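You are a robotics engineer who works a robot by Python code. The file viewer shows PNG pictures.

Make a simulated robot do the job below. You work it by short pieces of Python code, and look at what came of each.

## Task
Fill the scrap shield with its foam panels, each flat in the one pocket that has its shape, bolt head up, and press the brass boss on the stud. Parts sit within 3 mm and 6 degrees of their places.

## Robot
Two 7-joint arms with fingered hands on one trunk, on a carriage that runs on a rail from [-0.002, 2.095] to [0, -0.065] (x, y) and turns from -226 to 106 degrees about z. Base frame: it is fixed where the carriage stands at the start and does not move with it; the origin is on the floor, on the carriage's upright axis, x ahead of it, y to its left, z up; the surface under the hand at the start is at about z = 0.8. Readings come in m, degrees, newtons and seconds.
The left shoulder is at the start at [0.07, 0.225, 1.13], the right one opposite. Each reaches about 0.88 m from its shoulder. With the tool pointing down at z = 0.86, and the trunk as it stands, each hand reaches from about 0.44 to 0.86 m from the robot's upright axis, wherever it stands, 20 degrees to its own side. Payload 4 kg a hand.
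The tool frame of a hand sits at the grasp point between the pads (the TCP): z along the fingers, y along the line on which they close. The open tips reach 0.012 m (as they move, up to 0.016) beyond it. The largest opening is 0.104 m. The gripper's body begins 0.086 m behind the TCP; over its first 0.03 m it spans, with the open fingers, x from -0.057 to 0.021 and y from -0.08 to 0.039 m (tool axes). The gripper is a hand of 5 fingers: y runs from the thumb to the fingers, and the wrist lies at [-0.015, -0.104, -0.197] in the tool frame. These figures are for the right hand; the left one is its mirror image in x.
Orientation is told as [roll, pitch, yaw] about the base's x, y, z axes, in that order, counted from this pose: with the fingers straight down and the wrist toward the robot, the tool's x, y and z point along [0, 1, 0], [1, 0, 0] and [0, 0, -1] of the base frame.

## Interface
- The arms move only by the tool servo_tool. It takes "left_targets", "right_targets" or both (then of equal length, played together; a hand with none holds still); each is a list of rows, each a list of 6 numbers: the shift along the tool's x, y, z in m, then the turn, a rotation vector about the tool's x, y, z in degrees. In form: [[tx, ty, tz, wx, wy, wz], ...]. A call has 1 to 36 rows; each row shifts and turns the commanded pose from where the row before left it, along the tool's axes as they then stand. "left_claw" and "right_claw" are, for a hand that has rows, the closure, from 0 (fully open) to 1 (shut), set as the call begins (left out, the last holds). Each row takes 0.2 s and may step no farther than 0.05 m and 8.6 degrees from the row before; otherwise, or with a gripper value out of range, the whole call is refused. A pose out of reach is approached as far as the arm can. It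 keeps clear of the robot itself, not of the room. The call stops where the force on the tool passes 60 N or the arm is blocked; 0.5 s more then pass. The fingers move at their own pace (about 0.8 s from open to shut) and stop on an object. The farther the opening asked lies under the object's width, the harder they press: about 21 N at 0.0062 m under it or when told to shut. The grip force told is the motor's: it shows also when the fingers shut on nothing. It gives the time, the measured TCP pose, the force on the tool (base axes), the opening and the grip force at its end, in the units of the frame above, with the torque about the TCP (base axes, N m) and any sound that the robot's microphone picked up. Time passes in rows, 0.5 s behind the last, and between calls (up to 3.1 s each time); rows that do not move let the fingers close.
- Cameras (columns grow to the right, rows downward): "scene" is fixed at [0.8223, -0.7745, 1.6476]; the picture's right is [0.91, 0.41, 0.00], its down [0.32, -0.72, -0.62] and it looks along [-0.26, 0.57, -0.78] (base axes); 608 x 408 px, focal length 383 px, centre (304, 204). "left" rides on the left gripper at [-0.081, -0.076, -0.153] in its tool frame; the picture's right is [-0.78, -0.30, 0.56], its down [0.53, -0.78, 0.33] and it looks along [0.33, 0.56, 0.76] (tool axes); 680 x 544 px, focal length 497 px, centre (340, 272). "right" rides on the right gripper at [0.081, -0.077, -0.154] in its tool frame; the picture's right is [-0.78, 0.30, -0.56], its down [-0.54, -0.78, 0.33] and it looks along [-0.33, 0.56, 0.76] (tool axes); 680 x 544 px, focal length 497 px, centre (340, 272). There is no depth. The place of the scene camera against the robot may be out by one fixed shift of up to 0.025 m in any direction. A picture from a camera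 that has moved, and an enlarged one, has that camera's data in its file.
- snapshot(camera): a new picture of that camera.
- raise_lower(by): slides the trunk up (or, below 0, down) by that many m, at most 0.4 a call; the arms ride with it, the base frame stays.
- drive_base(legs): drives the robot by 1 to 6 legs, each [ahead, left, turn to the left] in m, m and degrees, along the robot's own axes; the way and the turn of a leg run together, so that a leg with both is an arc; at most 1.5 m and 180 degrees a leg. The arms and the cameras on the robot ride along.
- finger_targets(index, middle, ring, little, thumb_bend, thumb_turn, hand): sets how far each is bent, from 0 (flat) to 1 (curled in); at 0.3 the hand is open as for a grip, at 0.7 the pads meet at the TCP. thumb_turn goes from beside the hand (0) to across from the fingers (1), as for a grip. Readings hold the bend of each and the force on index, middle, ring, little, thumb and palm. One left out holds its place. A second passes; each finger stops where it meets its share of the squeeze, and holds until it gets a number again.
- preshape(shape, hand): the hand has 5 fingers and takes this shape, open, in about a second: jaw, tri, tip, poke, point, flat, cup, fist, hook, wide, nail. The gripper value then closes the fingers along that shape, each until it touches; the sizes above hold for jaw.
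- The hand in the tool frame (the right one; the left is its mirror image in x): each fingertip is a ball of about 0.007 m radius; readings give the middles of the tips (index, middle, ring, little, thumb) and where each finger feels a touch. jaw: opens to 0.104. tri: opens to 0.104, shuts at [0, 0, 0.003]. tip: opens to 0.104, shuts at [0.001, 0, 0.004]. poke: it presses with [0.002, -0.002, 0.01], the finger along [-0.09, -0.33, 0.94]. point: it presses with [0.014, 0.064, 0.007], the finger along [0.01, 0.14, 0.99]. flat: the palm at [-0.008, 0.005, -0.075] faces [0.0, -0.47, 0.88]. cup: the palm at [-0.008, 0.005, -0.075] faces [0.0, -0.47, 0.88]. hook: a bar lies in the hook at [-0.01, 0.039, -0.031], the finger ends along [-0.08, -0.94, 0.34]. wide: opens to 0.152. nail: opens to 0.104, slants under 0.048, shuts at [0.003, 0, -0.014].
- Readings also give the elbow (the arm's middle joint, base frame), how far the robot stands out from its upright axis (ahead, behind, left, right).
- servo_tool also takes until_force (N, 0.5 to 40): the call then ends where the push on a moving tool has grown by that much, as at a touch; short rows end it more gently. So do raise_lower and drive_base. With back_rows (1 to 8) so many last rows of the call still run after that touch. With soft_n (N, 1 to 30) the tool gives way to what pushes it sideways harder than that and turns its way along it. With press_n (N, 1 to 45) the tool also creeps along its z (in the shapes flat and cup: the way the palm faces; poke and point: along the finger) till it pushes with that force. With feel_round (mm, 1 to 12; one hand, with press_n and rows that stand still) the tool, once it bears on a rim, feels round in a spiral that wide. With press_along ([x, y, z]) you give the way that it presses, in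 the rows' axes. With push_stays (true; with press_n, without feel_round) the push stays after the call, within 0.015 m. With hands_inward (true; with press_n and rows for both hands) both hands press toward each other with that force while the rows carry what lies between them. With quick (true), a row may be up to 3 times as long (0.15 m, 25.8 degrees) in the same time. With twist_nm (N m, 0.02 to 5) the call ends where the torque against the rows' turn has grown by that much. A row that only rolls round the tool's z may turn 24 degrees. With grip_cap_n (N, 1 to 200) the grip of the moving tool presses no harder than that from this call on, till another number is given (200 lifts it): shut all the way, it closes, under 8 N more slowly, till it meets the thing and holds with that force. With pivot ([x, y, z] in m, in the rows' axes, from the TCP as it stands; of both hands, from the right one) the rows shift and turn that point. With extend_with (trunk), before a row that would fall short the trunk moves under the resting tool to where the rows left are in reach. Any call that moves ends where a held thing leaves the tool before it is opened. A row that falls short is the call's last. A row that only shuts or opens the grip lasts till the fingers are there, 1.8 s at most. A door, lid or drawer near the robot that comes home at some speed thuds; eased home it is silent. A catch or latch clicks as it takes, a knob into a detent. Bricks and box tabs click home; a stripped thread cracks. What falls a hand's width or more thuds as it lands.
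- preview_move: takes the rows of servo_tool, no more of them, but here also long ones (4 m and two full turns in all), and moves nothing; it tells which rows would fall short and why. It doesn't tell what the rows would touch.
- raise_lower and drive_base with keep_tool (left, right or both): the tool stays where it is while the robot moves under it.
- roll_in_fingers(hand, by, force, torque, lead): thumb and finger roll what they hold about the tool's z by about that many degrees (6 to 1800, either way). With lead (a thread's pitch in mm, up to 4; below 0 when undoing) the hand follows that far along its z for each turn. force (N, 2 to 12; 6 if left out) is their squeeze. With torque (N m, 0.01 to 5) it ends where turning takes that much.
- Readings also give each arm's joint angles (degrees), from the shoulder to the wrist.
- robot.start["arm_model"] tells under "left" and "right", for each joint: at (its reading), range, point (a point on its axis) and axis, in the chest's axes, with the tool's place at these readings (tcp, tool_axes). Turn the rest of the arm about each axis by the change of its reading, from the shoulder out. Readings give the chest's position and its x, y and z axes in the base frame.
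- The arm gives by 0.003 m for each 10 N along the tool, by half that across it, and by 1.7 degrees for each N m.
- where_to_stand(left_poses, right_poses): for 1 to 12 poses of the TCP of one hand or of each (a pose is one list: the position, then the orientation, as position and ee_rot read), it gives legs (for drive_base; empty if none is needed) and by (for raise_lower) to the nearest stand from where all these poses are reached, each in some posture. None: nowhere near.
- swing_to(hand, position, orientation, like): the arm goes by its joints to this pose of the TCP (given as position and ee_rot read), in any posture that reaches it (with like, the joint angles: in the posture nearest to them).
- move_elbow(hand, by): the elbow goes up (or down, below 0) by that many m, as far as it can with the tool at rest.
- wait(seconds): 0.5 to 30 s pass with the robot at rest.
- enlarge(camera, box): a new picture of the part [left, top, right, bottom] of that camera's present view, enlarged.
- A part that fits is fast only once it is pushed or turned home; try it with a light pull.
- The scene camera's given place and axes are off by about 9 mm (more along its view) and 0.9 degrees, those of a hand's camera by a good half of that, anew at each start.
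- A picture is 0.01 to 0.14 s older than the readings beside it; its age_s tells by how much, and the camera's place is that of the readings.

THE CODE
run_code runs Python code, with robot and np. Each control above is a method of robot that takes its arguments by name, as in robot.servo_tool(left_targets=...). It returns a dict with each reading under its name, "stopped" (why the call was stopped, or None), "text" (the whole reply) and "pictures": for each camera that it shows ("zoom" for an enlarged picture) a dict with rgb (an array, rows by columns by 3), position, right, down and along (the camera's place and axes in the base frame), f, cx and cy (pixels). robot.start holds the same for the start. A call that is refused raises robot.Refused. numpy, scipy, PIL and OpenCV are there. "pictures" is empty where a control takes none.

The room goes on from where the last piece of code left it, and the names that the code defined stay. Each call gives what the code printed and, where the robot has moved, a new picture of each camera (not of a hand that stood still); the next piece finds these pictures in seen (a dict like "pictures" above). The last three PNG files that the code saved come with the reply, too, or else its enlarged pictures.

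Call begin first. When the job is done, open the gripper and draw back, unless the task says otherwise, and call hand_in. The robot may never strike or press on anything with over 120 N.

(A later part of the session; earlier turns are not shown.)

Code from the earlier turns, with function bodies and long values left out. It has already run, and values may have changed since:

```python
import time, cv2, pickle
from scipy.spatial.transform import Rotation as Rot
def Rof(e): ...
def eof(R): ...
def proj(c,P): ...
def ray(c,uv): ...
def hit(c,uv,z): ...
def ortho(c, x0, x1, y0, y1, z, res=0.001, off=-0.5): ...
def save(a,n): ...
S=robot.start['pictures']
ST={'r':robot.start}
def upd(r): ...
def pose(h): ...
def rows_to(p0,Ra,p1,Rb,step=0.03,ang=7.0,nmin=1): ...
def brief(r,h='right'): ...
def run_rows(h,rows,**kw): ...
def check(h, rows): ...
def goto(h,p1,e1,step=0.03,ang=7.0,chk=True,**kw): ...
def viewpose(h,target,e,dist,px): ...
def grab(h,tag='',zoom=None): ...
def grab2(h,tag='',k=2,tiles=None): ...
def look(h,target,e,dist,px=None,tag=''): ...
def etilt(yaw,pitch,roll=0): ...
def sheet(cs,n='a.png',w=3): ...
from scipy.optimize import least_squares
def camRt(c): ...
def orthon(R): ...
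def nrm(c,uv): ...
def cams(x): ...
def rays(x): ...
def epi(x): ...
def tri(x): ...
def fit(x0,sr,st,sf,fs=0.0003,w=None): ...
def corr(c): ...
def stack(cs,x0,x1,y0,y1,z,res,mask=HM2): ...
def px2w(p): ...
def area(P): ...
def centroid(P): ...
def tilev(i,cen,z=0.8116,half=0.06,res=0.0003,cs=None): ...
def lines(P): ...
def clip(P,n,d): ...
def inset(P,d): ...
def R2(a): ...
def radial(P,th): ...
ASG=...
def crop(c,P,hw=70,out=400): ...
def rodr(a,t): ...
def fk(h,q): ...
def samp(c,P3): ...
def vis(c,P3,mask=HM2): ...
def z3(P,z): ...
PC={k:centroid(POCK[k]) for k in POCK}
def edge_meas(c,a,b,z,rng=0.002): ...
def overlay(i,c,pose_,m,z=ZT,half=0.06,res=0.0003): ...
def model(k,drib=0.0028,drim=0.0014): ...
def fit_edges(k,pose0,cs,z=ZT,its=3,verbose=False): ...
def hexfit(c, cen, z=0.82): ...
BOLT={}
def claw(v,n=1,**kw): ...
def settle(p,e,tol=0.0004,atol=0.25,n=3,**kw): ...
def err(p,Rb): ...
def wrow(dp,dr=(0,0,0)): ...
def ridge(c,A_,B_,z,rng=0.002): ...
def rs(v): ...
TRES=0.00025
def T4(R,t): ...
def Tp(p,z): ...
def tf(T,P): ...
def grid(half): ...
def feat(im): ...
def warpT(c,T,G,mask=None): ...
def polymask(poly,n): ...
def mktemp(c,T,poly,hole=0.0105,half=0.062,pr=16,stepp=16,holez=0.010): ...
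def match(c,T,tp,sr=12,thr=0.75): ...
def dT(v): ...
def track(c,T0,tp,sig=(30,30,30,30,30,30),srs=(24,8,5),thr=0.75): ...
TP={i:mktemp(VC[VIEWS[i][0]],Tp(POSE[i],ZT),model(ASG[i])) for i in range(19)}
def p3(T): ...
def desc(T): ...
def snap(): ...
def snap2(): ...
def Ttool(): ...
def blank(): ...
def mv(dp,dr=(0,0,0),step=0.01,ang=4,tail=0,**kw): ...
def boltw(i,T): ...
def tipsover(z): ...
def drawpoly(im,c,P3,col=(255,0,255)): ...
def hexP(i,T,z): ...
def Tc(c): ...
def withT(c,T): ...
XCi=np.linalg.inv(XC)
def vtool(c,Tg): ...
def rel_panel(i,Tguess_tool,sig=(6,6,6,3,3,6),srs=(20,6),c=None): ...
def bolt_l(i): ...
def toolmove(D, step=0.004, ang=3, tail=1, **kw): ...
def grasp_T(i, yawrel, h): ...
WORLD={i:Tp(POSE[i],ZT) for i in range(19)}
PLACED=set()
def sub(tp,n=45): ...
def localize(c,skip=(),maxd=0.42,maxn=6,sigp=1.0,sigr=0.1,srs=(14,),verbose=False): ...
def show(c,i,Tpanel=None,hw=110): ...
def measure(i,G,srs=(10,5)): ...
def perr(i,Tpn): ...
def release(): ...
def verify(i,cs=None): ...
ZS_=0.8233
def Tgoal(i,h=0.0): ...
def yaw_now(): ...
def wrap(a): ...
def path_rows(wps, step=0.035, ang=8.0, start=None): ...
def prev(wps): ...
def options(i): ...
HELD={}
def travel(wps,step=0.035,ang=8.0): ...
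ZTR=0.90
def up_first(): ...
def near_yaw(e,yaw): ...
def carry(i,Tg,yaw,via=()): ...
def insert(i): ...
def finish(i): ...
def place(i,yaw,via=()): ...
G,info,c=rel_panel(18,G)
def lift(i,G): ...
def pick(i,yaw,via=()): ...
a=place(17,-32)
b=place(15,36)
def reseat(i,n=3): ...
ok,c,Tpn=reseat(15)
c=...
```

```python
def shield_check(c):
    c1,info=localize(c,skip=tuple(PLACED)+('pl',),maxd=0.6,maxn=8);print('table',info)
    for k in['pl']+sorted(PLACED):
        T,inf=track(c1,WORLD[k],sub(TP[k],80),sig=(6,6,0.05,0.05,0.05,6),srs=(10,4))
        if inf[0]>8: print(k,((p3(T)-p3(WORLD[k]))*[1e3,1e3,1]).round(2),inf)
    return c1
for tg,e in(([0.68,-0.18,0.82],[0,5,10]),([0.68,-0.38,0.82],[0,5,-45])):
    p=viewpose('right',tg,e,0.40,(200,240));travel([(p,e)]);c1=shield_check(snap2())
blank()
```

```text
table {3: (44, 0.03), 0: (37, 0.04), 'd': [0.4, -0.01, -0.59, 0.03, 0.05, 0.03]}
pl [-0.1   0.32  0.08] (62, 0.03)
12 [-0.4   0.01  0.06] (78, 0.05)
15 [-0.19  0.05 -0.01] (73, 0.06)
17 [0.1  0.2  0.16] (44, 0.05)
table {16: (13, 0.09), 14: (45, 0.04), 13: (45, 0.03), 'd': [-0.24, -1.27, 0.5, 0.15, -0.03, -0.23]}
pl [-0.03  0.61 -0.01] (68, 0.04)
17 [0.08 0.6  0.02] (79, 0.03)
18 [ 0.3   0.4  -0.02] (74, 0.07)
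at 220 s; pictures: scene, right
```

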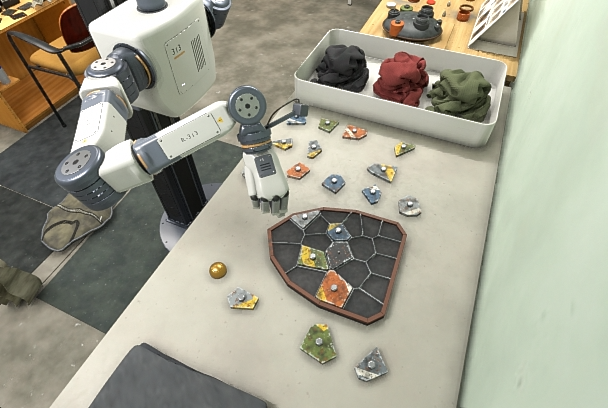

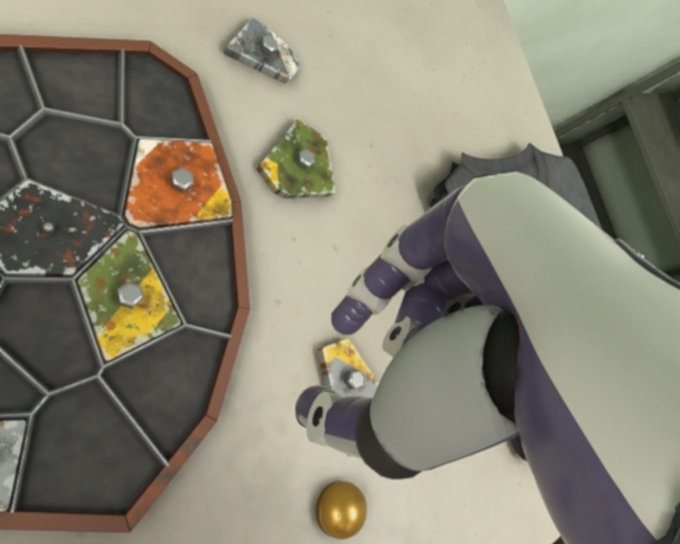

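```python
import inspect
for k in WORLD:
    if k!='pl' and k not in PLACED and WORLD[k] is not None: WORLD[k][1,3]-=0.0004
def localize(c,skip=(),maxd=0.42,maxn=6,sigp=1.2,sigr=0.1,srs=(14,)):
    cand=[]
    for k,T in WORLD.items():
        if k in skip or T is None: continue
        Pk=tf(T,z3(np.vstack([TP[k]['poly']*0.7]),0));d=np.linalg.norm(T[:3,3]-c['position'])
        if d>maxd or ((Pk-c['position'])@c['along']).min()<0.05: continue
        uv=np.round(proj(c,Pk)).astype(int);H,W=c['mask'].shape
        okk=(uv[:,0]>=0)&(uv[:,0]<W)&(uv[:,1]>=0)&(uv[:,1]<H);nv=(c['mask'][uv[okk,1],uv[okk,0]]>0).sum()
        if nv>=2 and (c['position'][2]-T[2,3])/d>0.42: cand.append((d-(0.2 if k=='pl' else 0)-(0.1 if k in PLACED else 0),k))
    cand=[k for d,k in sorted(cand,key=lambda q:q[0])[:maxn]]
    T0=Tc(c);v=np.zeros(6);sig=np.array([sigp]*3+[sigr]*3);info={}
    for sr in srs:
        cc=withT(c,T0@dT(v));Ls=[];Us=[];ks=[]
        for k in cand:
            L,uv=match(cc,WORLD[k],sub(TP[k]),sr,0.72)
            if len(L)>=5: Ls.append(tf(WORLD[k],L));Us.append(uv);ks+=[k]*len(L)
        if not Ls: return c,{}
        L=np.vstack(Ls);U=np.vstack(Us);ks=np.array(ks,object);sc=np.linalg.norm(L-c['position'],axis=1)[:,None]/c['f']*1e3
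        wt=np.array([(0.2 if k=='pl' else 0.3 if k in PLACED else 0.7)*np.sqrt(max(1,(ks==k).sum()/8)) for k in ks])[:,None]
        def rs(v,s_=1): return np.concatenate([((proj(withT(c,T0@dT(v)),L)-U)*sc/wt/s_).ravel(),v/sig])
        def loss(z):
            r=np.vstack([np.log1p(z),1/(1+z),-1/(1+z)**2]);r[:,-6:]=np.vstack([z[-6:],np.ones(6),np.zeros(6)]);return r
        v=least_squares(rs,v,loss='soft_l1').x;s=least_squares(rs,v,loss=loss);v=s.x
    e=s.fun[:-6].reshape(-1,2)*wt
    info={k:(int((ks==k).sum()),round(float(np.linalg.norm(np.median(e[ks==k],0))),2)) for k in dict.fromkeys(ks)}
    info['d']=v.round(1).tolist()
    return withT(c,T0@dT(v)),info
tl=[]
for i in(16,6,14,11,8,5):
    im=cv2.resize(TP[i]['im'],None,fx=1,fy=1).copy();n=TP[i]['n']
    cv2.polylines(im,[np.round((model(ASG[i])[:,::-1]/TRES+n)*16).astype(np.int32)],True,(255,0,255),1,cv2.LINE_AA,4);im=im[::-1,::-1].copy();cv2.putText(im,str(i),(5,30),0,1,(255,0,0),2);tl.append(im)
save(np.vstack([np.hstack(tl[:3]),np.hstack(tl[3:])]),'a.png')
```

```text
at 220 s; pictures: a.png
```

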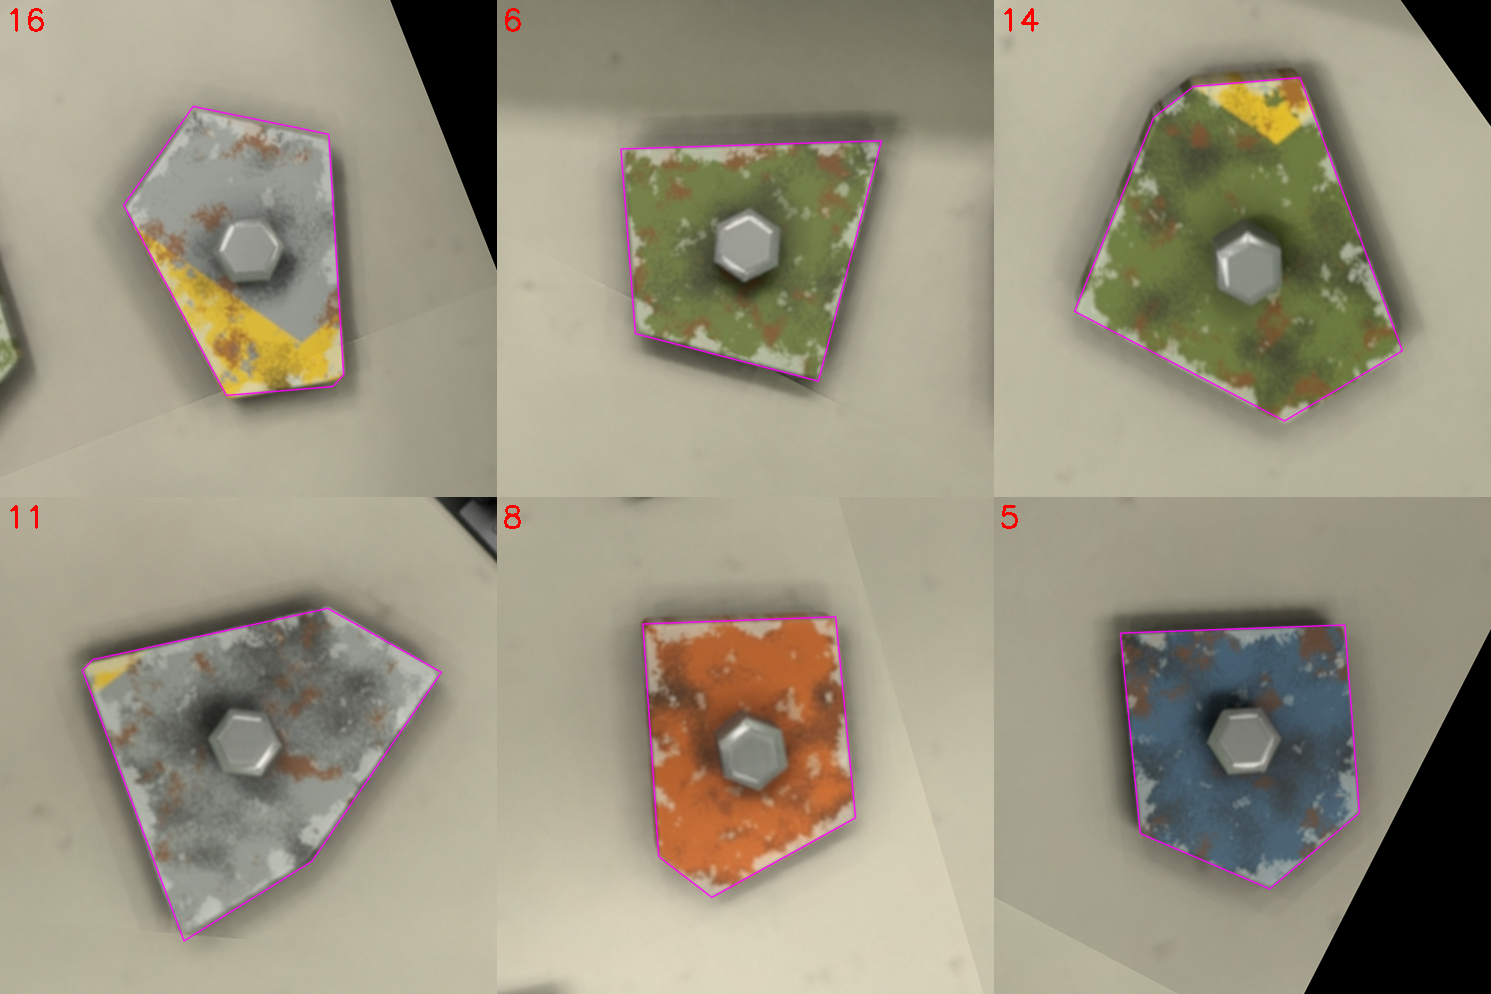

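```python
GOFF={16:np.array([0.0007,0.0])}
def Tgoal(i,h=0.0): return Tp([*(PC[ASG[i]]+GOFF.get(i,0)),0],ZS_+h)
def insert(i):
    G=HELD['G'];hs=[0.014,0.0085,0.0075,0.0075,0.0075]
    G,Tt,c,info,inf=measure(i,G,srs=(14,5));print('hover',perr(i,Tt@G),inf,info)
    for n,h in enumerate(hs):
        if inf[0]<12: raise RuntimeError('lost')
        D=np.linalg.inv(Tt)@Tgoal(i,h)@np.linalg.inv(G);r=toolmove(D,step=0.003,until_force=3)
        G,Tt,c,info,inf=measure(i,G,srs=(6,));E=np.linalg.inv(Tgoal(i))@Tt@G;print(' ',perr(i,Tt@G),inf,len(info)-1,r['stopped'] or '')
        if n>=1 and np.linalg.norm(E[:2,3])<0.00065 and abs(p3(E)[2])<0.7: break
    r=mv([0,0,-(E[2,3]+0.004)],step=0.0015,until_force=2.5);HELD['G']=G
    print('set','touch' if r['stopped'] else 'no touch',r['right_position'])
    return reseat(i)
pick(16,114);a=place(16,-57)
save(a,'a.png')
```

```text
down 16 touch [0.5318, -0.4817, 0.8233] (41, 0.1) [ 0.1 -0.1 11.6]
Traceback (most recent call last):
  File "code42", line 15, in <module>
    pick(16,114);a=place(16,-57)
    ~~~~^^^^^^^^
  File "code37", line 25, in pick
    if not 0.0095<r['right_opening']<0.0205: raise RuntimeError('bad grip %s'%r['right_opening'])
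                                             ^^^^^^^^^^^^^^^^^^^^^^^^^^^^^^^^^^^^^^^^^^^^^^^^^^^^
RuntimeError: bad grip 0.0084
at 229 s; pictures: scene, right
```

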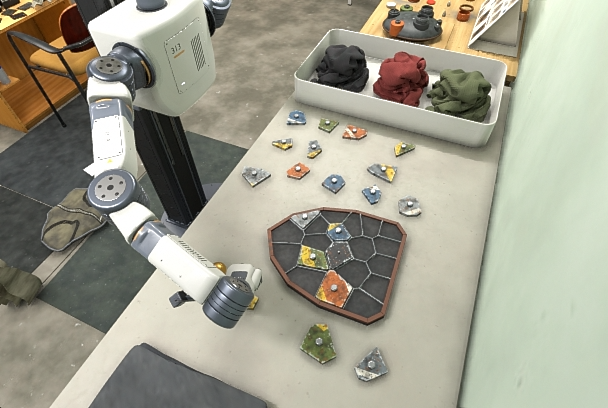

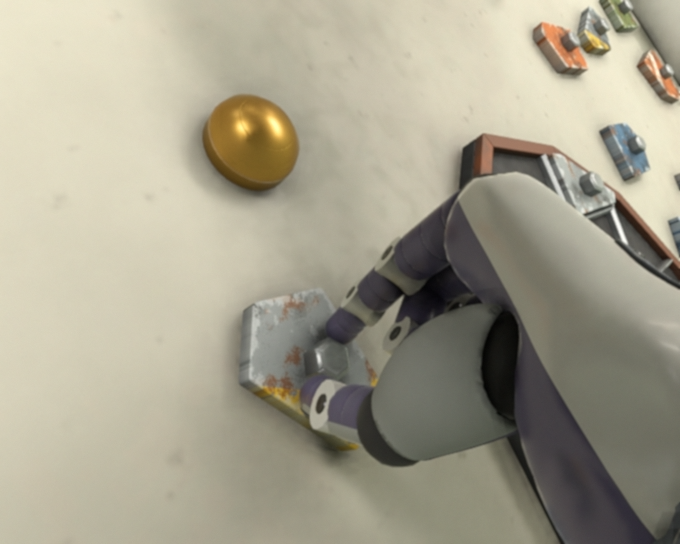

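```python
print(ST['r']['right_finger forces'],ST['r']['right_fingertips'],ST['r']['right_grip_force'],ST['r']['right_ft_force'],ST['r']['right_bend'])
r=upd(robot.wait(seconds=0.6));print(r['text'].split('right_position')[1])
G=np.linalg.inv(Ttool())@WORLD[16];G,info,c=rel_panel(16,G);print(info,G@bolt_l(16)*1e3,desc(Ttool()@G))
save(robot.enlarge(camera='right',box=[220,280,420,440])['pictures']['zoom']['rgb'],'a.png')
```

```text
[3.4, 0.0, 0.0, 0.1, 1.2, 0.0] [[-0.0001, 0.0123, 0.0053], [-0.0084, -0.0042, -0.0468], [-0.0241, -0.0072, -0.0553], [-0.0358, -0.0079, -0.0627], [0.0005, -0.0171, 0.0032]] 4.9 [-0.5, 0.2, 1.4] [0.62, 0.93, 0.95, 0.96, 0.64, 1.0]
: [0.5326, -0.4824, 0.8233]
right_ee_rot: [0.0, -0.2, 114.4]
right_ft_force: [0.5, -0.8, 0.9]
right_mean force: [0.14, -0.02, 1.24]
right_torque: [-0.01, 0.02, 0.01]
right_opening: 0.0132
right_grip_force: 7.8
right_shape: tip
right_bend: [0.64, 0.96, 0.98, 0.99, 0.64, 1.0]
right_finger forces: [8.8, 0.1, 0.0, 0.0, 7.8, 0.0]
right_fingertips: [[0.001, 0.0124, 0.0037], [-0.0077, -0.0029, -0.0509], [-0.0251, -0.0064, -0.0596], [-0.0355, -0.0079, -0.0665], [0.0003, -0.0146, 0.0027]]
right_touch: [[0.0014, 0.0107, 0.006], -, -, -, [0.0, -0.0084, 0.0038]]
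right_joint angles: [72.1, 51.9, -74.1, 39.8, 111.6, -105.4, -125.2]
right_elbow: [0.2856, -0.4803, 1.0627]
trunk travel left (down, up): [-0.623, 0.317]
robot x, y, heading: [0.0004, -0.002, 0.3]
stands out: [0.643, 0.228, 2.315, 0.626]
chest position: [0.0003, 0.0007, 1.1275]
chest axes: [[1.0, 0.0, 0.0001], [0.0, 1.0, -0.0002], [-0.0001, 0.0002, 1.0]]
(43, 0.1) [   0.28028144   -0.54451627   11.55056286 1000.        ] xyz [ 0.5326 -0.4829  0.8117] tilt [-0.5  0.1] yaw 172.21
at 230 s; pictures: scene, right, a.png
```

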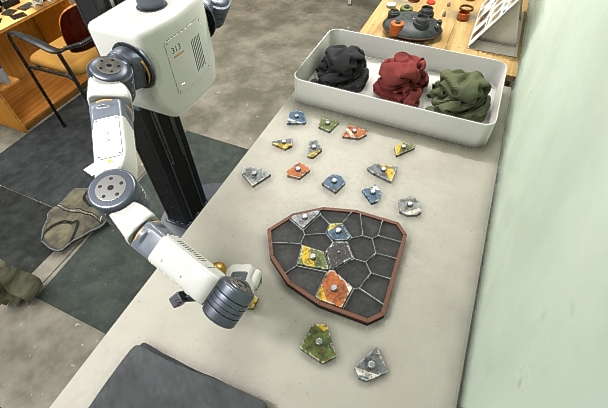

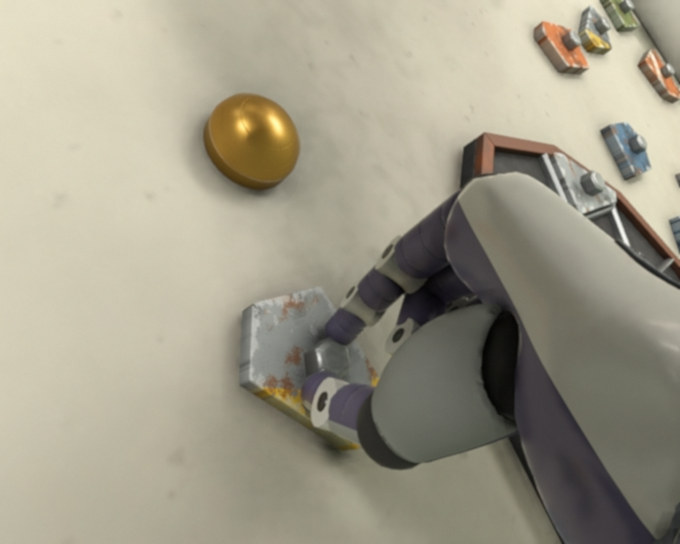

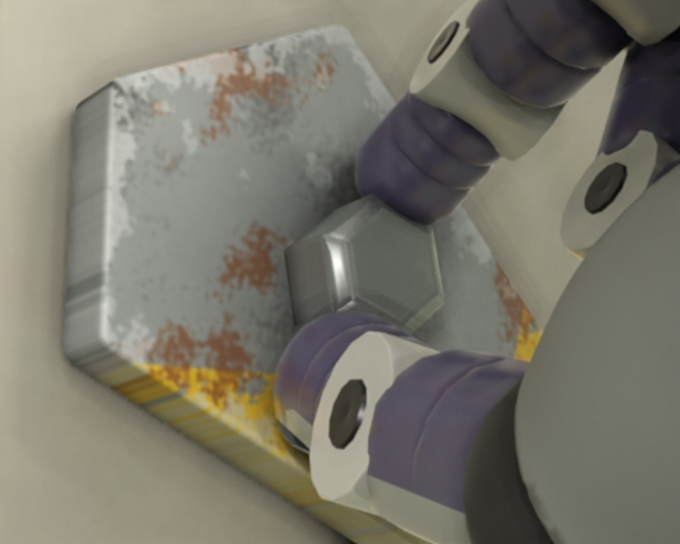

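```python
def pick(i,yaw,via=()):
    Tw=WORLD[i];b=(Tw@bolt_l(i))[:3];yr=yaw-p3(Tw)[2];yr=BOLT[i][1]+60*round((yr-BOLT[i][1])/60);yaw=yr+p3(Tw)[2]
    ok,t=prev(up_first()+list(via)+[([b[0],b[1],ZTR],[0,0,yaw]),([b[0],b[1],b[2]+0.01],[0,0,yaw])])
    if not ok: raise RuntimeError(t)
    if abs(ST['r']['right_opening']-0.026)>0.004: claw(0.76,1)
    travel(up_first()+list(via)+[([b[0],b[1],ZTR],[0,0,yaw])]);goto('right',[b[0],b[1],b[2]+0.036],[0,0,yaw],step=0.018,chk=False)
    G=np.linalg.inv(Ttool())@Tw
    for k in range(4):
        G,info,c=rel_panel(i,G,sig=(6,6,3,0.4,0.4,6));D=G@grasp_T(i,yr,0.026)
        if info[0]<12: raise RuntimeError('panel not seen %s'%(info,))
        if k>0 and np.linalg.norm(D[:2,3])<0.0009: break
        toolmove(D);G=np.linalg.inv(D)@G
    h=(G@bolt_l(i))[2]
    r=upd(robot.servo_tool(right_targets=[[0,0,(h-0.0085)/9,0,0,0]]*9,until_force=2))
    G[2,3]-=h-0.012;G,info,c=rel_panel(i,G,sig=(6,6,3,1,1,6),srs=(14,5));bl=(G@bolt_l(i))[:3]
    print('down',i,'touch' if r['stopped'] else 'no touch',r['right_position'],info,(bl*1e3).round(1))
    if bl[2]>0.0142 or abs(bl[0])>0.003 or abs(bl[1])>0.004: raise RuntimeError('bad approach')
    claw(1.0,1,grip_cap_n=8);r=upd(robot.wait(seconds=0.7));ff=r['right_finger forces']
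    if not(0.009<r['right_opening']<0.021 and ff[0]>3 and ff[4]>3): raise RuntimeError('bad grip %s %s'%(r['right_opening'],ff))
    return lift(i,G)
lift(16,G);a=place(16,-57)
pick(10,5);b=place(10,41)
save(np.hstack([a,b]),'a.png')
```

```text
held 0.0122 [8.0, 0.0, 0.0, 0.0, 7.8, 0.0] (37, 0.12) [ 0.7 -0.6 11.1] xyz [ 0.5311 -0.4813  0.8367] tilt [-0.7  0.1] yaw 171.95
hover dxyz [ 0.8 -2.2 21.4] tilt [-0.2  1. ] yaw 0.1 (41, 0.11) {'pl': (44, 0.1), 15: (41, 0.12), 17: (8, 0.03), 18: (42, 0.14), 14: (33, 0.17), 'd': [1.2, -1.0, 0.5, -0.1, 0.0, 0.1]}
  dxyz [-0.2 -0.9 14.5] tilt [-0.2  0.1] yaw 0.1 (42, 0.13) 5 
  dxyz [-0.6 -0.7  8.1] tilt [-0.2  0.3] yaw 0.2 (43, 0.11) 5 
  dxyz [-0.   1.2  8. ] tilt [ 0.5 -0.2] yaw -0.4 (43, 0.12) 5 
  dxyz [-0.6 -0.6  6.6] tilt [ 0.  -0.1] yaw 0.1 (43, 0.13) 5 
  dxyz [ 1.  -0.2  7.4] tilt [-0.2  0.2] yaw 0.1 (43, 0.12) 5 
set touch [0.6363, -0.263, 0.8352]
re dxyz [-0.   0.1 -0.3] tilt [0.8 0.5] yaw 0.3 (45, 0.12) [0.2, -0.7, 0.5]
verify 16 N dxyz [-0.1  0.6  0.3] tilt [ 0.2 -0.3] yaw 0.2 (90, 0.12) {'pl': (45, 0.11), 15: (43, 0.14), 17: (28, 0.06), 18: (41, 0.16), 'd': [-0.8, -1.3, 0.2, -0.0, -0.0, 0.1]}
down 10 touch [0.3824, 0.0565, 0.8227] (29, 0.06) [-0.7 -0.  12.2]
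held 0.0135 [7.7, 0.1, 0.0, 0.0, 7.6, 0.0] (28, 0.09) [-0.6 -0.8 11.8] xyz [0.3831 0.0558 0.8348] tilt [0.2 1. ] yaw -36.66
hover dxyz [ 0.8 -0.8 23.6] tilt [-0.2 -1. ] yaw -0.4 (29, 0.08) {'pl': (7, 0.11), 12: (45, 0.28), 16: (14, 0.19), 17: (14, 0.09), 5: (34, 0.43), 'd': [0.5, -0.4, -0.4, -0.1, 0.1, 0.1]}
  dxyz [-1.7  0.  15.3] tilt [1.5 0.7] yaw 0.1 (30, 0.09) 6 
  dxyz [ 0.1 -0.1  8. ] tilt [0.  0.4] yaw 0.0 (29, 0.08) 6 
set touch [0.6191, -0.2177, 0.8345]
re dxyz [0.  0.1 0.3] tilt [0.2 0.5] yaw -0.1 (28, 0.08) [-0.1, -0.1, 0.2]
verify 10 P dxyz [ 0.4  0.1 -0.3] tilt [ 0.2 -0.2] yaw 0.1 (90, 0.08) {12: (45, 0.21), 16: (27, 0.16), 15: (21, 0.14), 17: (15, 0.15), 18: (11, 0.05), 'd': [0.8, 0.7, 0.1, -0.1, 0.0, 0.1]}
at 270 s; pictures: scene, right, a.png
```

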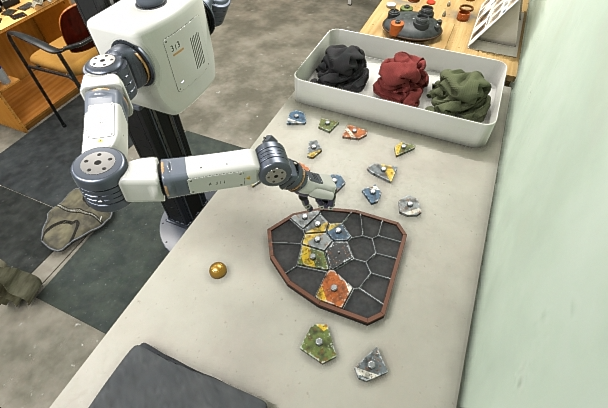

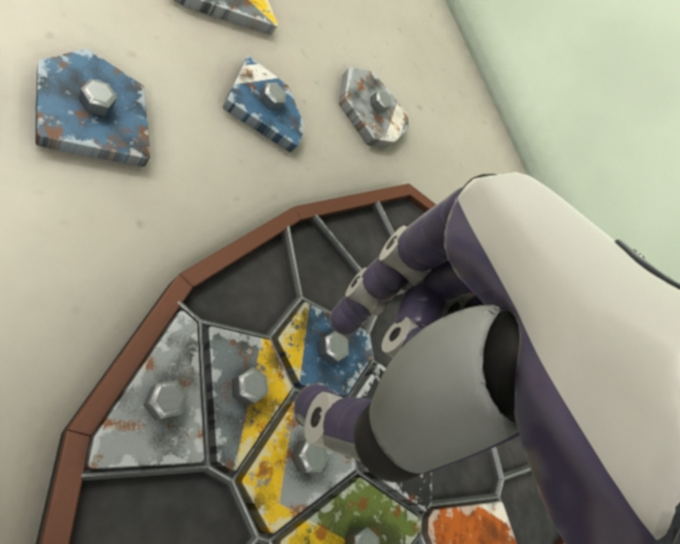

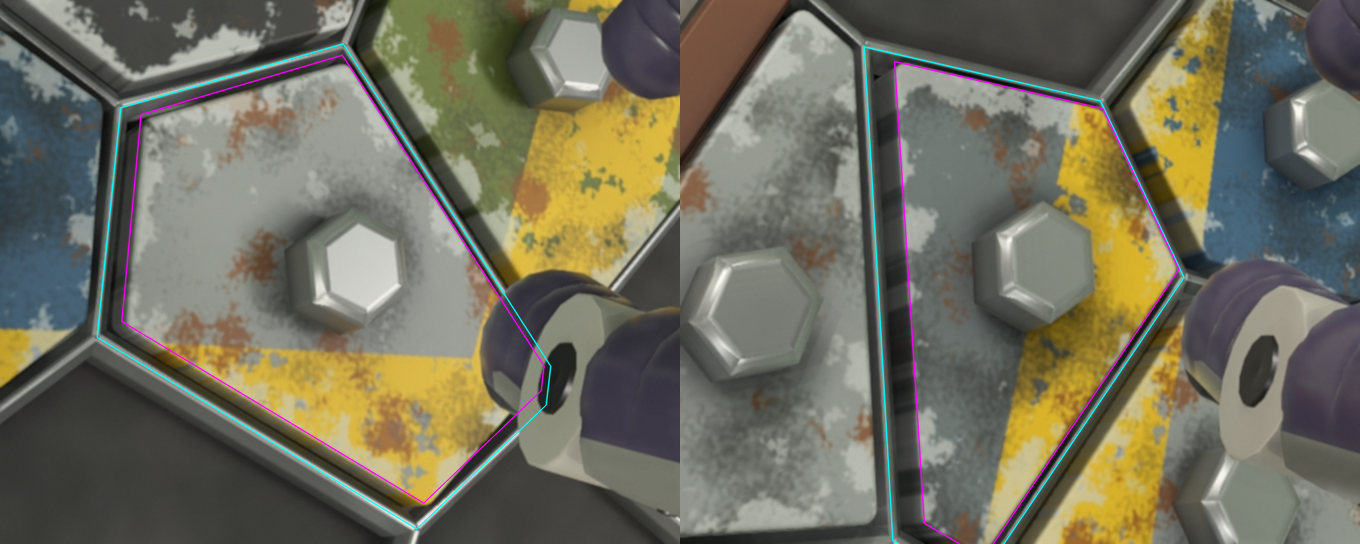

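```python
def insert(i):
    G=HELD['G'];hs=[0.014,0.0085,0.0075,0.0075,0.0075]
    G,Tt,c,info,inf=measure(i,G,srs=(14,5));print('hover',perr(i,Tt@G),inf,info)
    for n,h in enumerate(hs):
        if inf[0]<12: raise RuntimeError('lost')
        D=np.linalg.inv(Tt)@Tgoal(i,h)@np.linalg.inv(G)
        g=(0.85,0.75,0.55,0.55,0.55)[n];D[:2,3]*=g;D[:3,:3]=Rot.from_rotvec(Rot.from_matrix(D[:3,:3]).as_rotvec()*g).as_matrix()
        r=toolmove(D,step=0.003,until_force=3)
        G,Tt,c,info,inf=measure(i,G,srs=(6,));E=np.linalg.inv(Tgoal(i))@Tt@G;print(' ',perr(i,Tt@G),inf,len(info)-1,r['stopped'] or '')
        if n>=1 and np.linalg.norm(E[:2,3])<0.0007 and abs(p3(E)[2])<0.7: break
    r=mv([0,0,-(E[2,3]+0.004)],step=0.0015,until_force=2.5);HELD['G']=G
    print('set','touch' if r['stopped'] else 'no touch',r['right_position'])
    return reseat(i)
pick(7,114);a=place(7,-61)
pick(11,101);b=place(11,-125)
save(np.hstack([a,b]),'a.png')
```

```text
down 7 touch [0.4829, 0.0716, 0.8241] (37, 0.08) [-0.5  0.7 12.5]
held 0.0152 [6.6, 0.1, 0.0, 0.0, 6.5, 0.0] (45, 0.08) [ 0.5 -0.  12.2] xyz [0.4851 0.0713 0.8364] tilt [0.4 0.1] yaw 175.20
hover dxyz [-0.8 -1.9 22.7] tilt [-0.4  2.7] yaw -2.2 (43, 0.08) {10: (13, 0.07), 18: (14, 0.05), 'd': [0.2, -0.6, 1.7, -0.0, 0.0, 0.0]}
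  dxyz [ 0.9 -0.5 14.4] tilt [-0.4  0.4] yaw -1.0 (43, 0.08) 2 
  dxyz [ 0.6 -0.3  9.5] tilt [-0.6  0.4] yaw -0.2 (44, 0.08) 2 
set touch [0.7056, -0.173, 0.8358]
re dxyz [-0.3 -0.7 -0.6] tilt [-0.4  0.3] yaw 0.9 (44, 0.08) [1.4, 0.8, 0.8]
verify 7 G dxyz [-0.  -0.5 -0.5] tilt [-0.3  0.2] yaw 0.8 (112, 0.07) {15: (9, 0.1), 10: (14, 0.11), 12: (13, 0.2), 18: (6, 0.13), 'd': [-0.2, -0.3, 0.8, 0.1, 0.1, 0.1]}
down 11 touch [0.3653, -0.1069, 0.8241] (90, 0.09) [ 1.6 -1.3 12.2]
held 0.0117 [7.7, 0.1, 0.0, 0.0, 7.5, 0.0] (105, 0.08) [ 2.3 -1.3 12.5] xyz [ 0.3629 -0.11    0.8347] tilt [ 0.1 -1.5] yaw -136.55
hover dxyz [-3.  -1.2 24.6] tilt [0.4 0.7] yaw 1.6 (81, 0.11) {17: (41, 0.04), 16: (8, 0.08), 'd': [-1.1, -2.1, 0.0, 0.0, -0.0, 0.1]}
  dxyz [ 0.8  0.8 14.2] tilt [-0.3 -0.4] yaw -0.2 (82, 0.12) 2 
  dxyz [ 0.5 -1.1  8.8] tilt [ 0.3 -0.1] yaw -0.3 (82, 0.11) 1 
  dxyz [0.3 0.1 7.8] tilt [ 0.3 -0.1] yaw 0.3 (82, 0.12) 2 
set touch [0.5751, -0.3301, 0.8362]
re dxyz [-0.2 -0.4 -0.1] tilt [-0.1 -0.3] yaw 0.5 (81, 0.1) [0.5, 0.1, 0.6]
verify 11 S dxyz [-1.4 -0.8  0.1] tilt [-0.1 -0.3] yaw 0.8 (187, 0.08) {17: (42, 0.03), 16: (12, 0.08), 'd': [-0.2, -0.6, 0.6, -0.0, 0.0, 0.1]}
at 327 s; pictures: scene, right, a.png
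```

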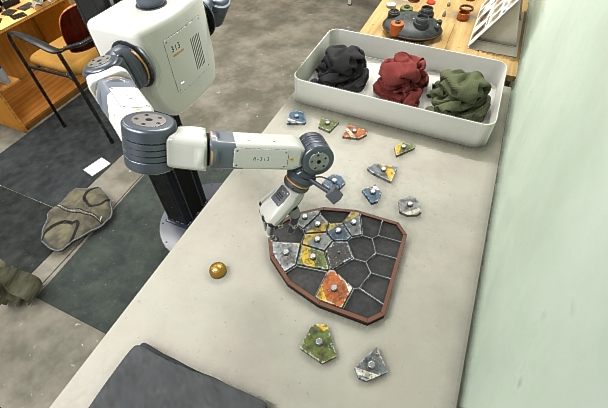

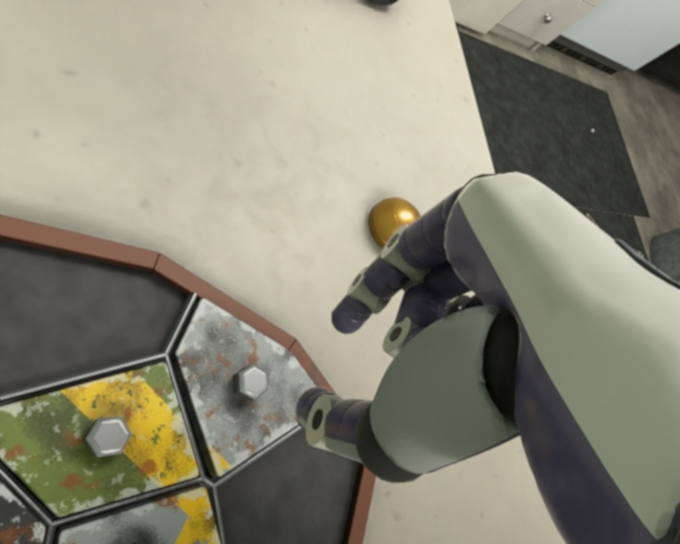

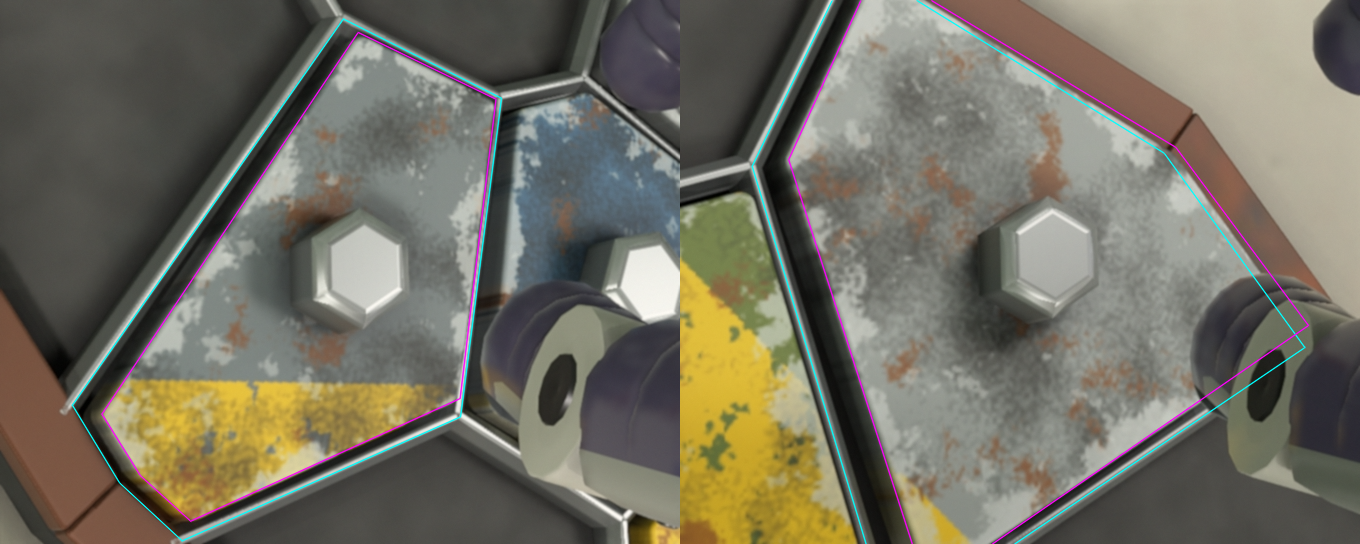

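```python
pick(9,78,via=[([0.5,-0.1,0.92],[0,0,0])]);a=place(9,31)
pick(2,50);b=place(2,49)
save(np.hstack([a,b]),'a.png')
```

```text
down 9 touch [0.367, 0.1945, 0.8233] (63, 0.07) [-0.   0.4 12.5]
held 0.0122 [3.3, 0.0, 0.0, 0.0, 3.2, 0.0] (74, 0.06) [ 0.7 -2.5 13. ] xyz [0.3652 0.1923 0.8335] tilt [-0.1 -0.8] yaw 46.70
hover dxyz [-0.3 -0.3 24.5] tilt [-0.7 -0.5] yaw 2.4 (75, 0.06) {'pl': (45, 0.03), 17: (8, 0.07), 15: (16, 0.03), 18: (16, 0.05), 7: (20, 0.11), 'd': [-0.1, 1.3, -0.4, 0.0, -0.0, -0.3]}
  dxyz [ 0.4  1.2 14.4] tilt [-0.2 -0.4] yaw 0.3 (74, 0.06) 5 
  dxyz [-0.7  0.9  7.6] tilt [ 0.9 -0.1] yaw -3.6 (15, 0.12) 5 
  dxyz [-0.1  0.8  7.6] tilt [-0.1 -0.9] yaw -1.4 (76, 0.06) 5 
  dxyz [ 1.3 -0.9  6.2] tilt [0.4 1.3] yaw 2.1 (13, 0.13) 5 
  dxyz [-1.4 -0.4  9.2] tilt [1.1 0.6] yaw 0.5 (76, 0.06) 5 
set touch [0.7557, -0.3128, 0.8367]
re dxyz [-1.1 -0.2  0.2] tilt [ 0.  -0.1] yaw -0.4 (76, 0.05) [0.1, -0.2, 0.6]
verify 9 J dxyz [0.6 0.5 0.2] tilt [ 0.1 -0.2] yaw -0.8 (143, 0.08) {'pl': (45, 0.06), 17: (13, 0.04), 15: (13, 0.08), 18: (24, 0.11), 7: (18, 0.06), 13: (19, 0.31), 'd': [-0.4, 0.2, -0.2, -0.0, 0.1, 0.1]}
down 2 touch [0.7212, 0.0605, 0.8242] (82, 0.03) [ 1.   0.2 12.5]
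held 0.0133 [7.7, 0.1, 0.1, 0.0, 7.7, 0.0] (89, 0.03) [ 1.7 -0.9 12.3] xyz [0.7191 0.0638 0.8349] tilt [-0.4 -0.1] yaw 1.04
hover dxyz [-0.2 -0.  23. ] tilt [-0.4 -0.1] yaw -0.3 (86, 0.03) {'pl': (43, 0.04), 11: (33, 0.06), 17: (42, 0.04), 16: (40, 0.09), 10: (41, 0.12), 15: (41, 0.02), 'd': [-2.0, 0.1, 0.7, 0.0, -0.0, 0.0]}
  dxyz [ 0.8  0.1 14.5] tilt [-0.  -0.3] yaw 0.3 (87, 0.03) 6 
  dxyz [ 0.3 -0.6  9.7] tilt [ 0.1 -0.2] yaw 0.3 (87, 0.04) 6 
set touch [0.6558, -0.3748, 0.8346]
re dxyz [-0.1  0.3  0. ] tilt [-0.  -0.2] yaw 0.2 (86, 0.03) [-1.1, -0.6, 0.5]
verify 2 L dxyz [ 0.3  0.4 -0.3] tilt [-0.3 -0.1] yaw 0.0 (171, 0.07) {'pl': (44, 0.09), 11: (35, 0.17), 17: (43, 0.07), 16: (43, 0.15), 12: (27, 0.29), 10: (42, 0.06), 'd': [-0.2, 0.8, -0.3, 0.0, 0.1, 0.0]}
at 381 s; pictures: scene, right, a.png
```

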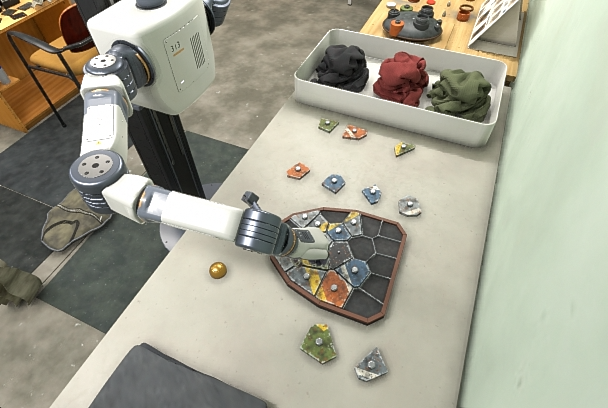

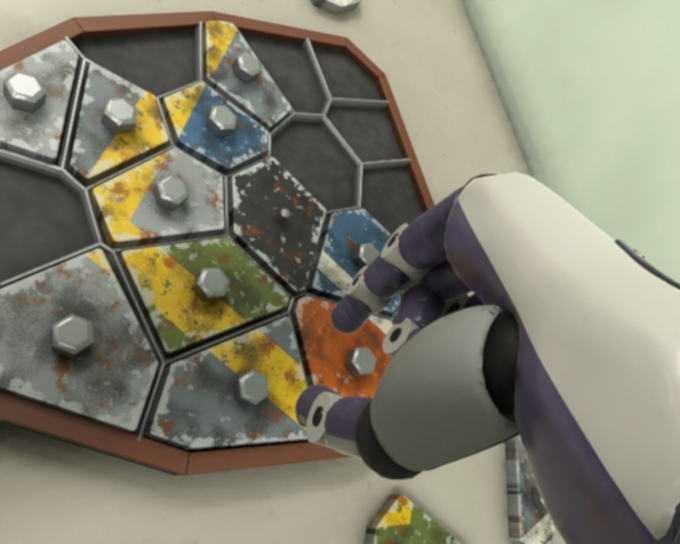

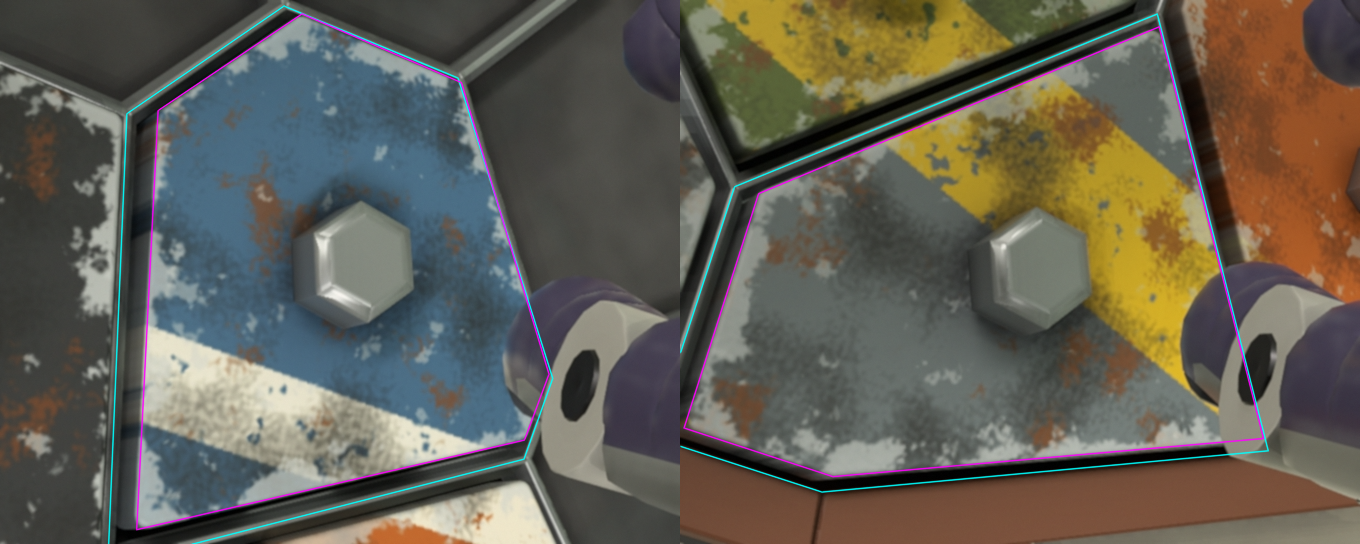

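```python
def measure(i,G,srs=(10,5)):
    c,info=localize(snap());G1,inf,_=rel_panel(i,G,c=c,srs=srs)
    if inf[0]<0.75*HELD.get('n',0) or inf[0]<20: G1,inf,_=rel_panel(i,G,c=c,srs=(22,8,5))
    HELD['n']=max(HELD.get('n',0),inf[0])
    return G1,Tc(c)@XCi,c,info,inf
sc=S['scene']
for nm,uv,z in(('chair foot',(63,123),0),('chair foot',(48,100),0),('chair seat',(55,62),0.45),('chair arm',(20,35),0.68),('chair back',(70,25),0.85),('desk',(10,125),0)):
    print(nm,hit(sc,np.array(uv,float),z).round(2))
r=ST['r'];print(r['left_position'],r['left_elbow'],r['stands out'],r['robot x, y, heading'])
travel([([0.62,-0.3,0.97],[0,0,0])])
save(robot.enlarge(camera='scene',box=[0,0,300,200])['pictures']['zoom']['rgb'],'a.png')
```

```text
chair foot [-1.44  0.38 -0.  ]
chair foot [-1.72  0.52  0.  ]
chair seat [-1.27  0.44  0.45]
chair arm [-1.21  0.32  0.68]
chair back [-0.73  0.27  0.85]
desk [-1.74  0.22  0.  ]
[0.4989, 0.5502, 1.1695] [0.0033, 0.5555, 1.1924] [0.72, 0.228, 2.315, 0.553] [0.0004, -0.002, 0.3]
at 384 s; pictures: scene, right, a.png
```

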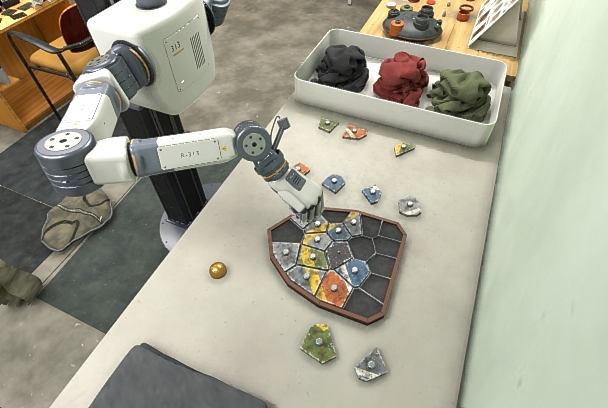

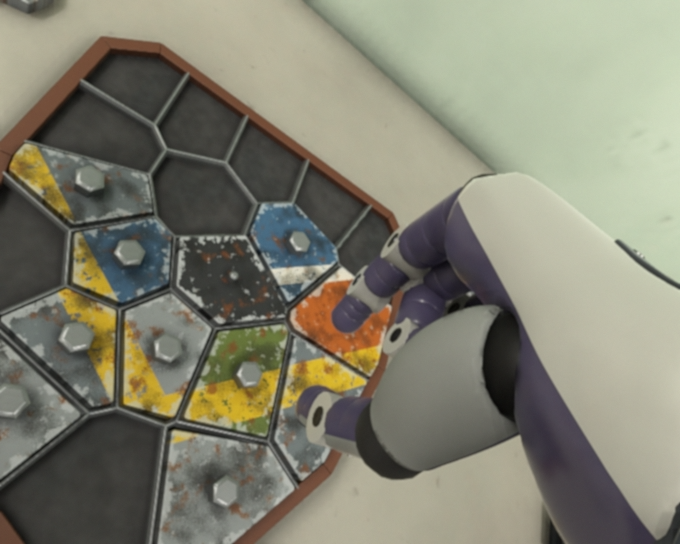

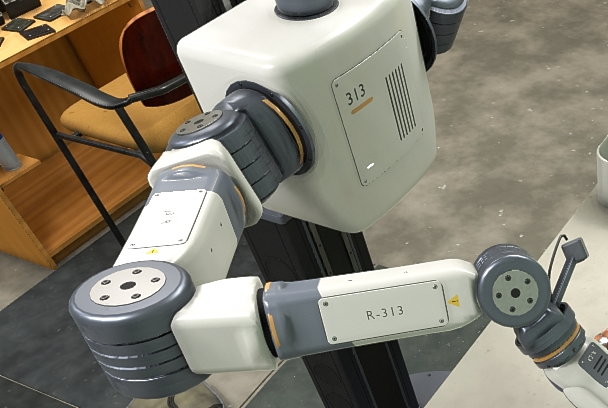

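```python
r=upd(robot.drive_base(legs=[[0,-0.058,0],[0,0,38]],keep_tool='right'));print(r['text'])
c,info=localize(snap(),srs=(30,10),sigp=4,sigr=0.4);print(info)
for i in range(19):
    if i in PLACED: continue
    p=WORLD[i][:2,3];g=PC[ASG[i]];res=[]
    for y,y2 in options(i):
        a=prev([([*p,0.9],[0,0,y]),([*p,0.823],[0,0,y])])[0];b=prev([([*g,0.9],[0,0,y2]),([*g,0.834],[0,0,y2])])[0]
        res.append('%d%s>%d%s'%(y,'+' if a else 'x',y2,'+' if b else 'x'))
    print(i,ASG[i],p.round(2),g.round(2),res)
```

```text
time: 391.1
left_position: [0.057, 0.6827, 1.1699]
left_ee_rot: [0.0, -34.9, 57.7]
left_ft_force: [0.6, 0.9, 0.5]
left_torque: [-0.01, -0.02, 0.01]
left_opening: 0.1039
left_grip_force: 0.1
left_shape: jaw
left_bend: [0.3, 0.3, 0.3, 0.3, 0.3, 0.97]
left_finger forces: [0.0, 0.1, 0.0, 0.0, 0.0, 0.0]
left_fingertips: [[-0.0059, 0.0582, 0.0031], [0.0118, 0.058, 0.0044], [0.0276, 0.0599, 0.0], [0.0433, 0.0574, -0.0188], [0.0002, -0.0587, 0.0017]]
left_joint angles: [59.9, 106.7, -41.2, 115.4, 59.1, -46.5, 48.7]
left_elbow: [-0.3384, 0.3818, 1.1902]
right_position: [0.6192, -0.3023, 0.968]
right_ee_rot: [0.2, -0.3, -0.3]
right_ft_force: [0.0, -0.6, 0.3]
right_torque: [0.01, 0.0, -0.03]
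right_opening: 0.0256
right_grip_force: 0.2
right_shape: tip
right_bend: [0.59, 0.93, 0.95, 0.96, 0.61, 1.0]
right_finger forces: [0.1, 0.0, 0.1, 0.1, 0.0, 0.0]
right_fingertips: [[0.0003, 0.0199, 0.0035], [-0.0097, -0.0042, -0.0486], [-0.0244, -0.007, -0.0559], [-0.037, -0.0075, -0.0624], [-0.0009, -0.0203, 0.0034]]
right_joint angles: [113.9, 118.4, -98.3, 124.1, 62.5, -79.5, 43.1]
right_elbow: [0.2789, -0.5181, 1.0706]
trunk travel left (down, up): [-0.629, 0.311]
robot x, y, heading: [0.0005, -0.0556, 37.9]
stands out: [1.557, 0.239, 1.949, 0.636]
chest position: [0.001, -0.0583, 1.1338]
chest axes: [[0.7883, 0.6153, 0.0], [-0.6153, 0.7883, 0.0], [0.0, 0.0, 1.0]]
{'pl': (45, 0.07), 10: (45, 0.1), 16: (43, 0.08), 11: (38, 0.06), 15: (43, 0.08), 17: (43, 0.05), 'd': [-0.2, 0.0, 0.3, -0.1, 0.1, 0.1]}
0 I [ 0.83 -0.04] [ 0.75 -0.24] ['-84x>106+', '35+>-133+', '95x>-73+']
1 H [0.75 0.19] [ 0.65 -0.17] ['-130x>12+', '-70x>72+', '-10+>132+', '109x>-107+']
3 A [ 0.72 -0.04] [ 0.8  -0.16] ['-87+>-42+', '-27+>17+', '32+>77+', '92+>137x']
4 E [0.58 0.2 ] [ 0.8  -0.38] ['-115x>-126x', '-55+>-66+', '4+>-6+', '64+>53+', '124+>113x']
5 C [ 0.6  -0.04] [ 0.81 -0.27] ['-106x>3+', '-46+>63+', '13+>123x', '133+>-116+']
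6 D [0.48 0.2 ] [ 0.82 -0.33] ['0+>-94+', '60+>-34+', '120+>25+']
8 B [ 0.48 -0.04] [ 0.81 -0.21] ['-73x>-139x', '-13x>-79+', '47x>-19+', '107+>40+']
13 F [ 0.86 -0.51] [ 0.75 -0.16] ['-101x>-51+', '-41+>8+', '18x>68+', '78x>128+']
14 R [ 0.74 -0.5 ] [ 0.55 -0.27] ['20+>-87+', '80x>-27+']
at 391 s; pictures: scene, left
```

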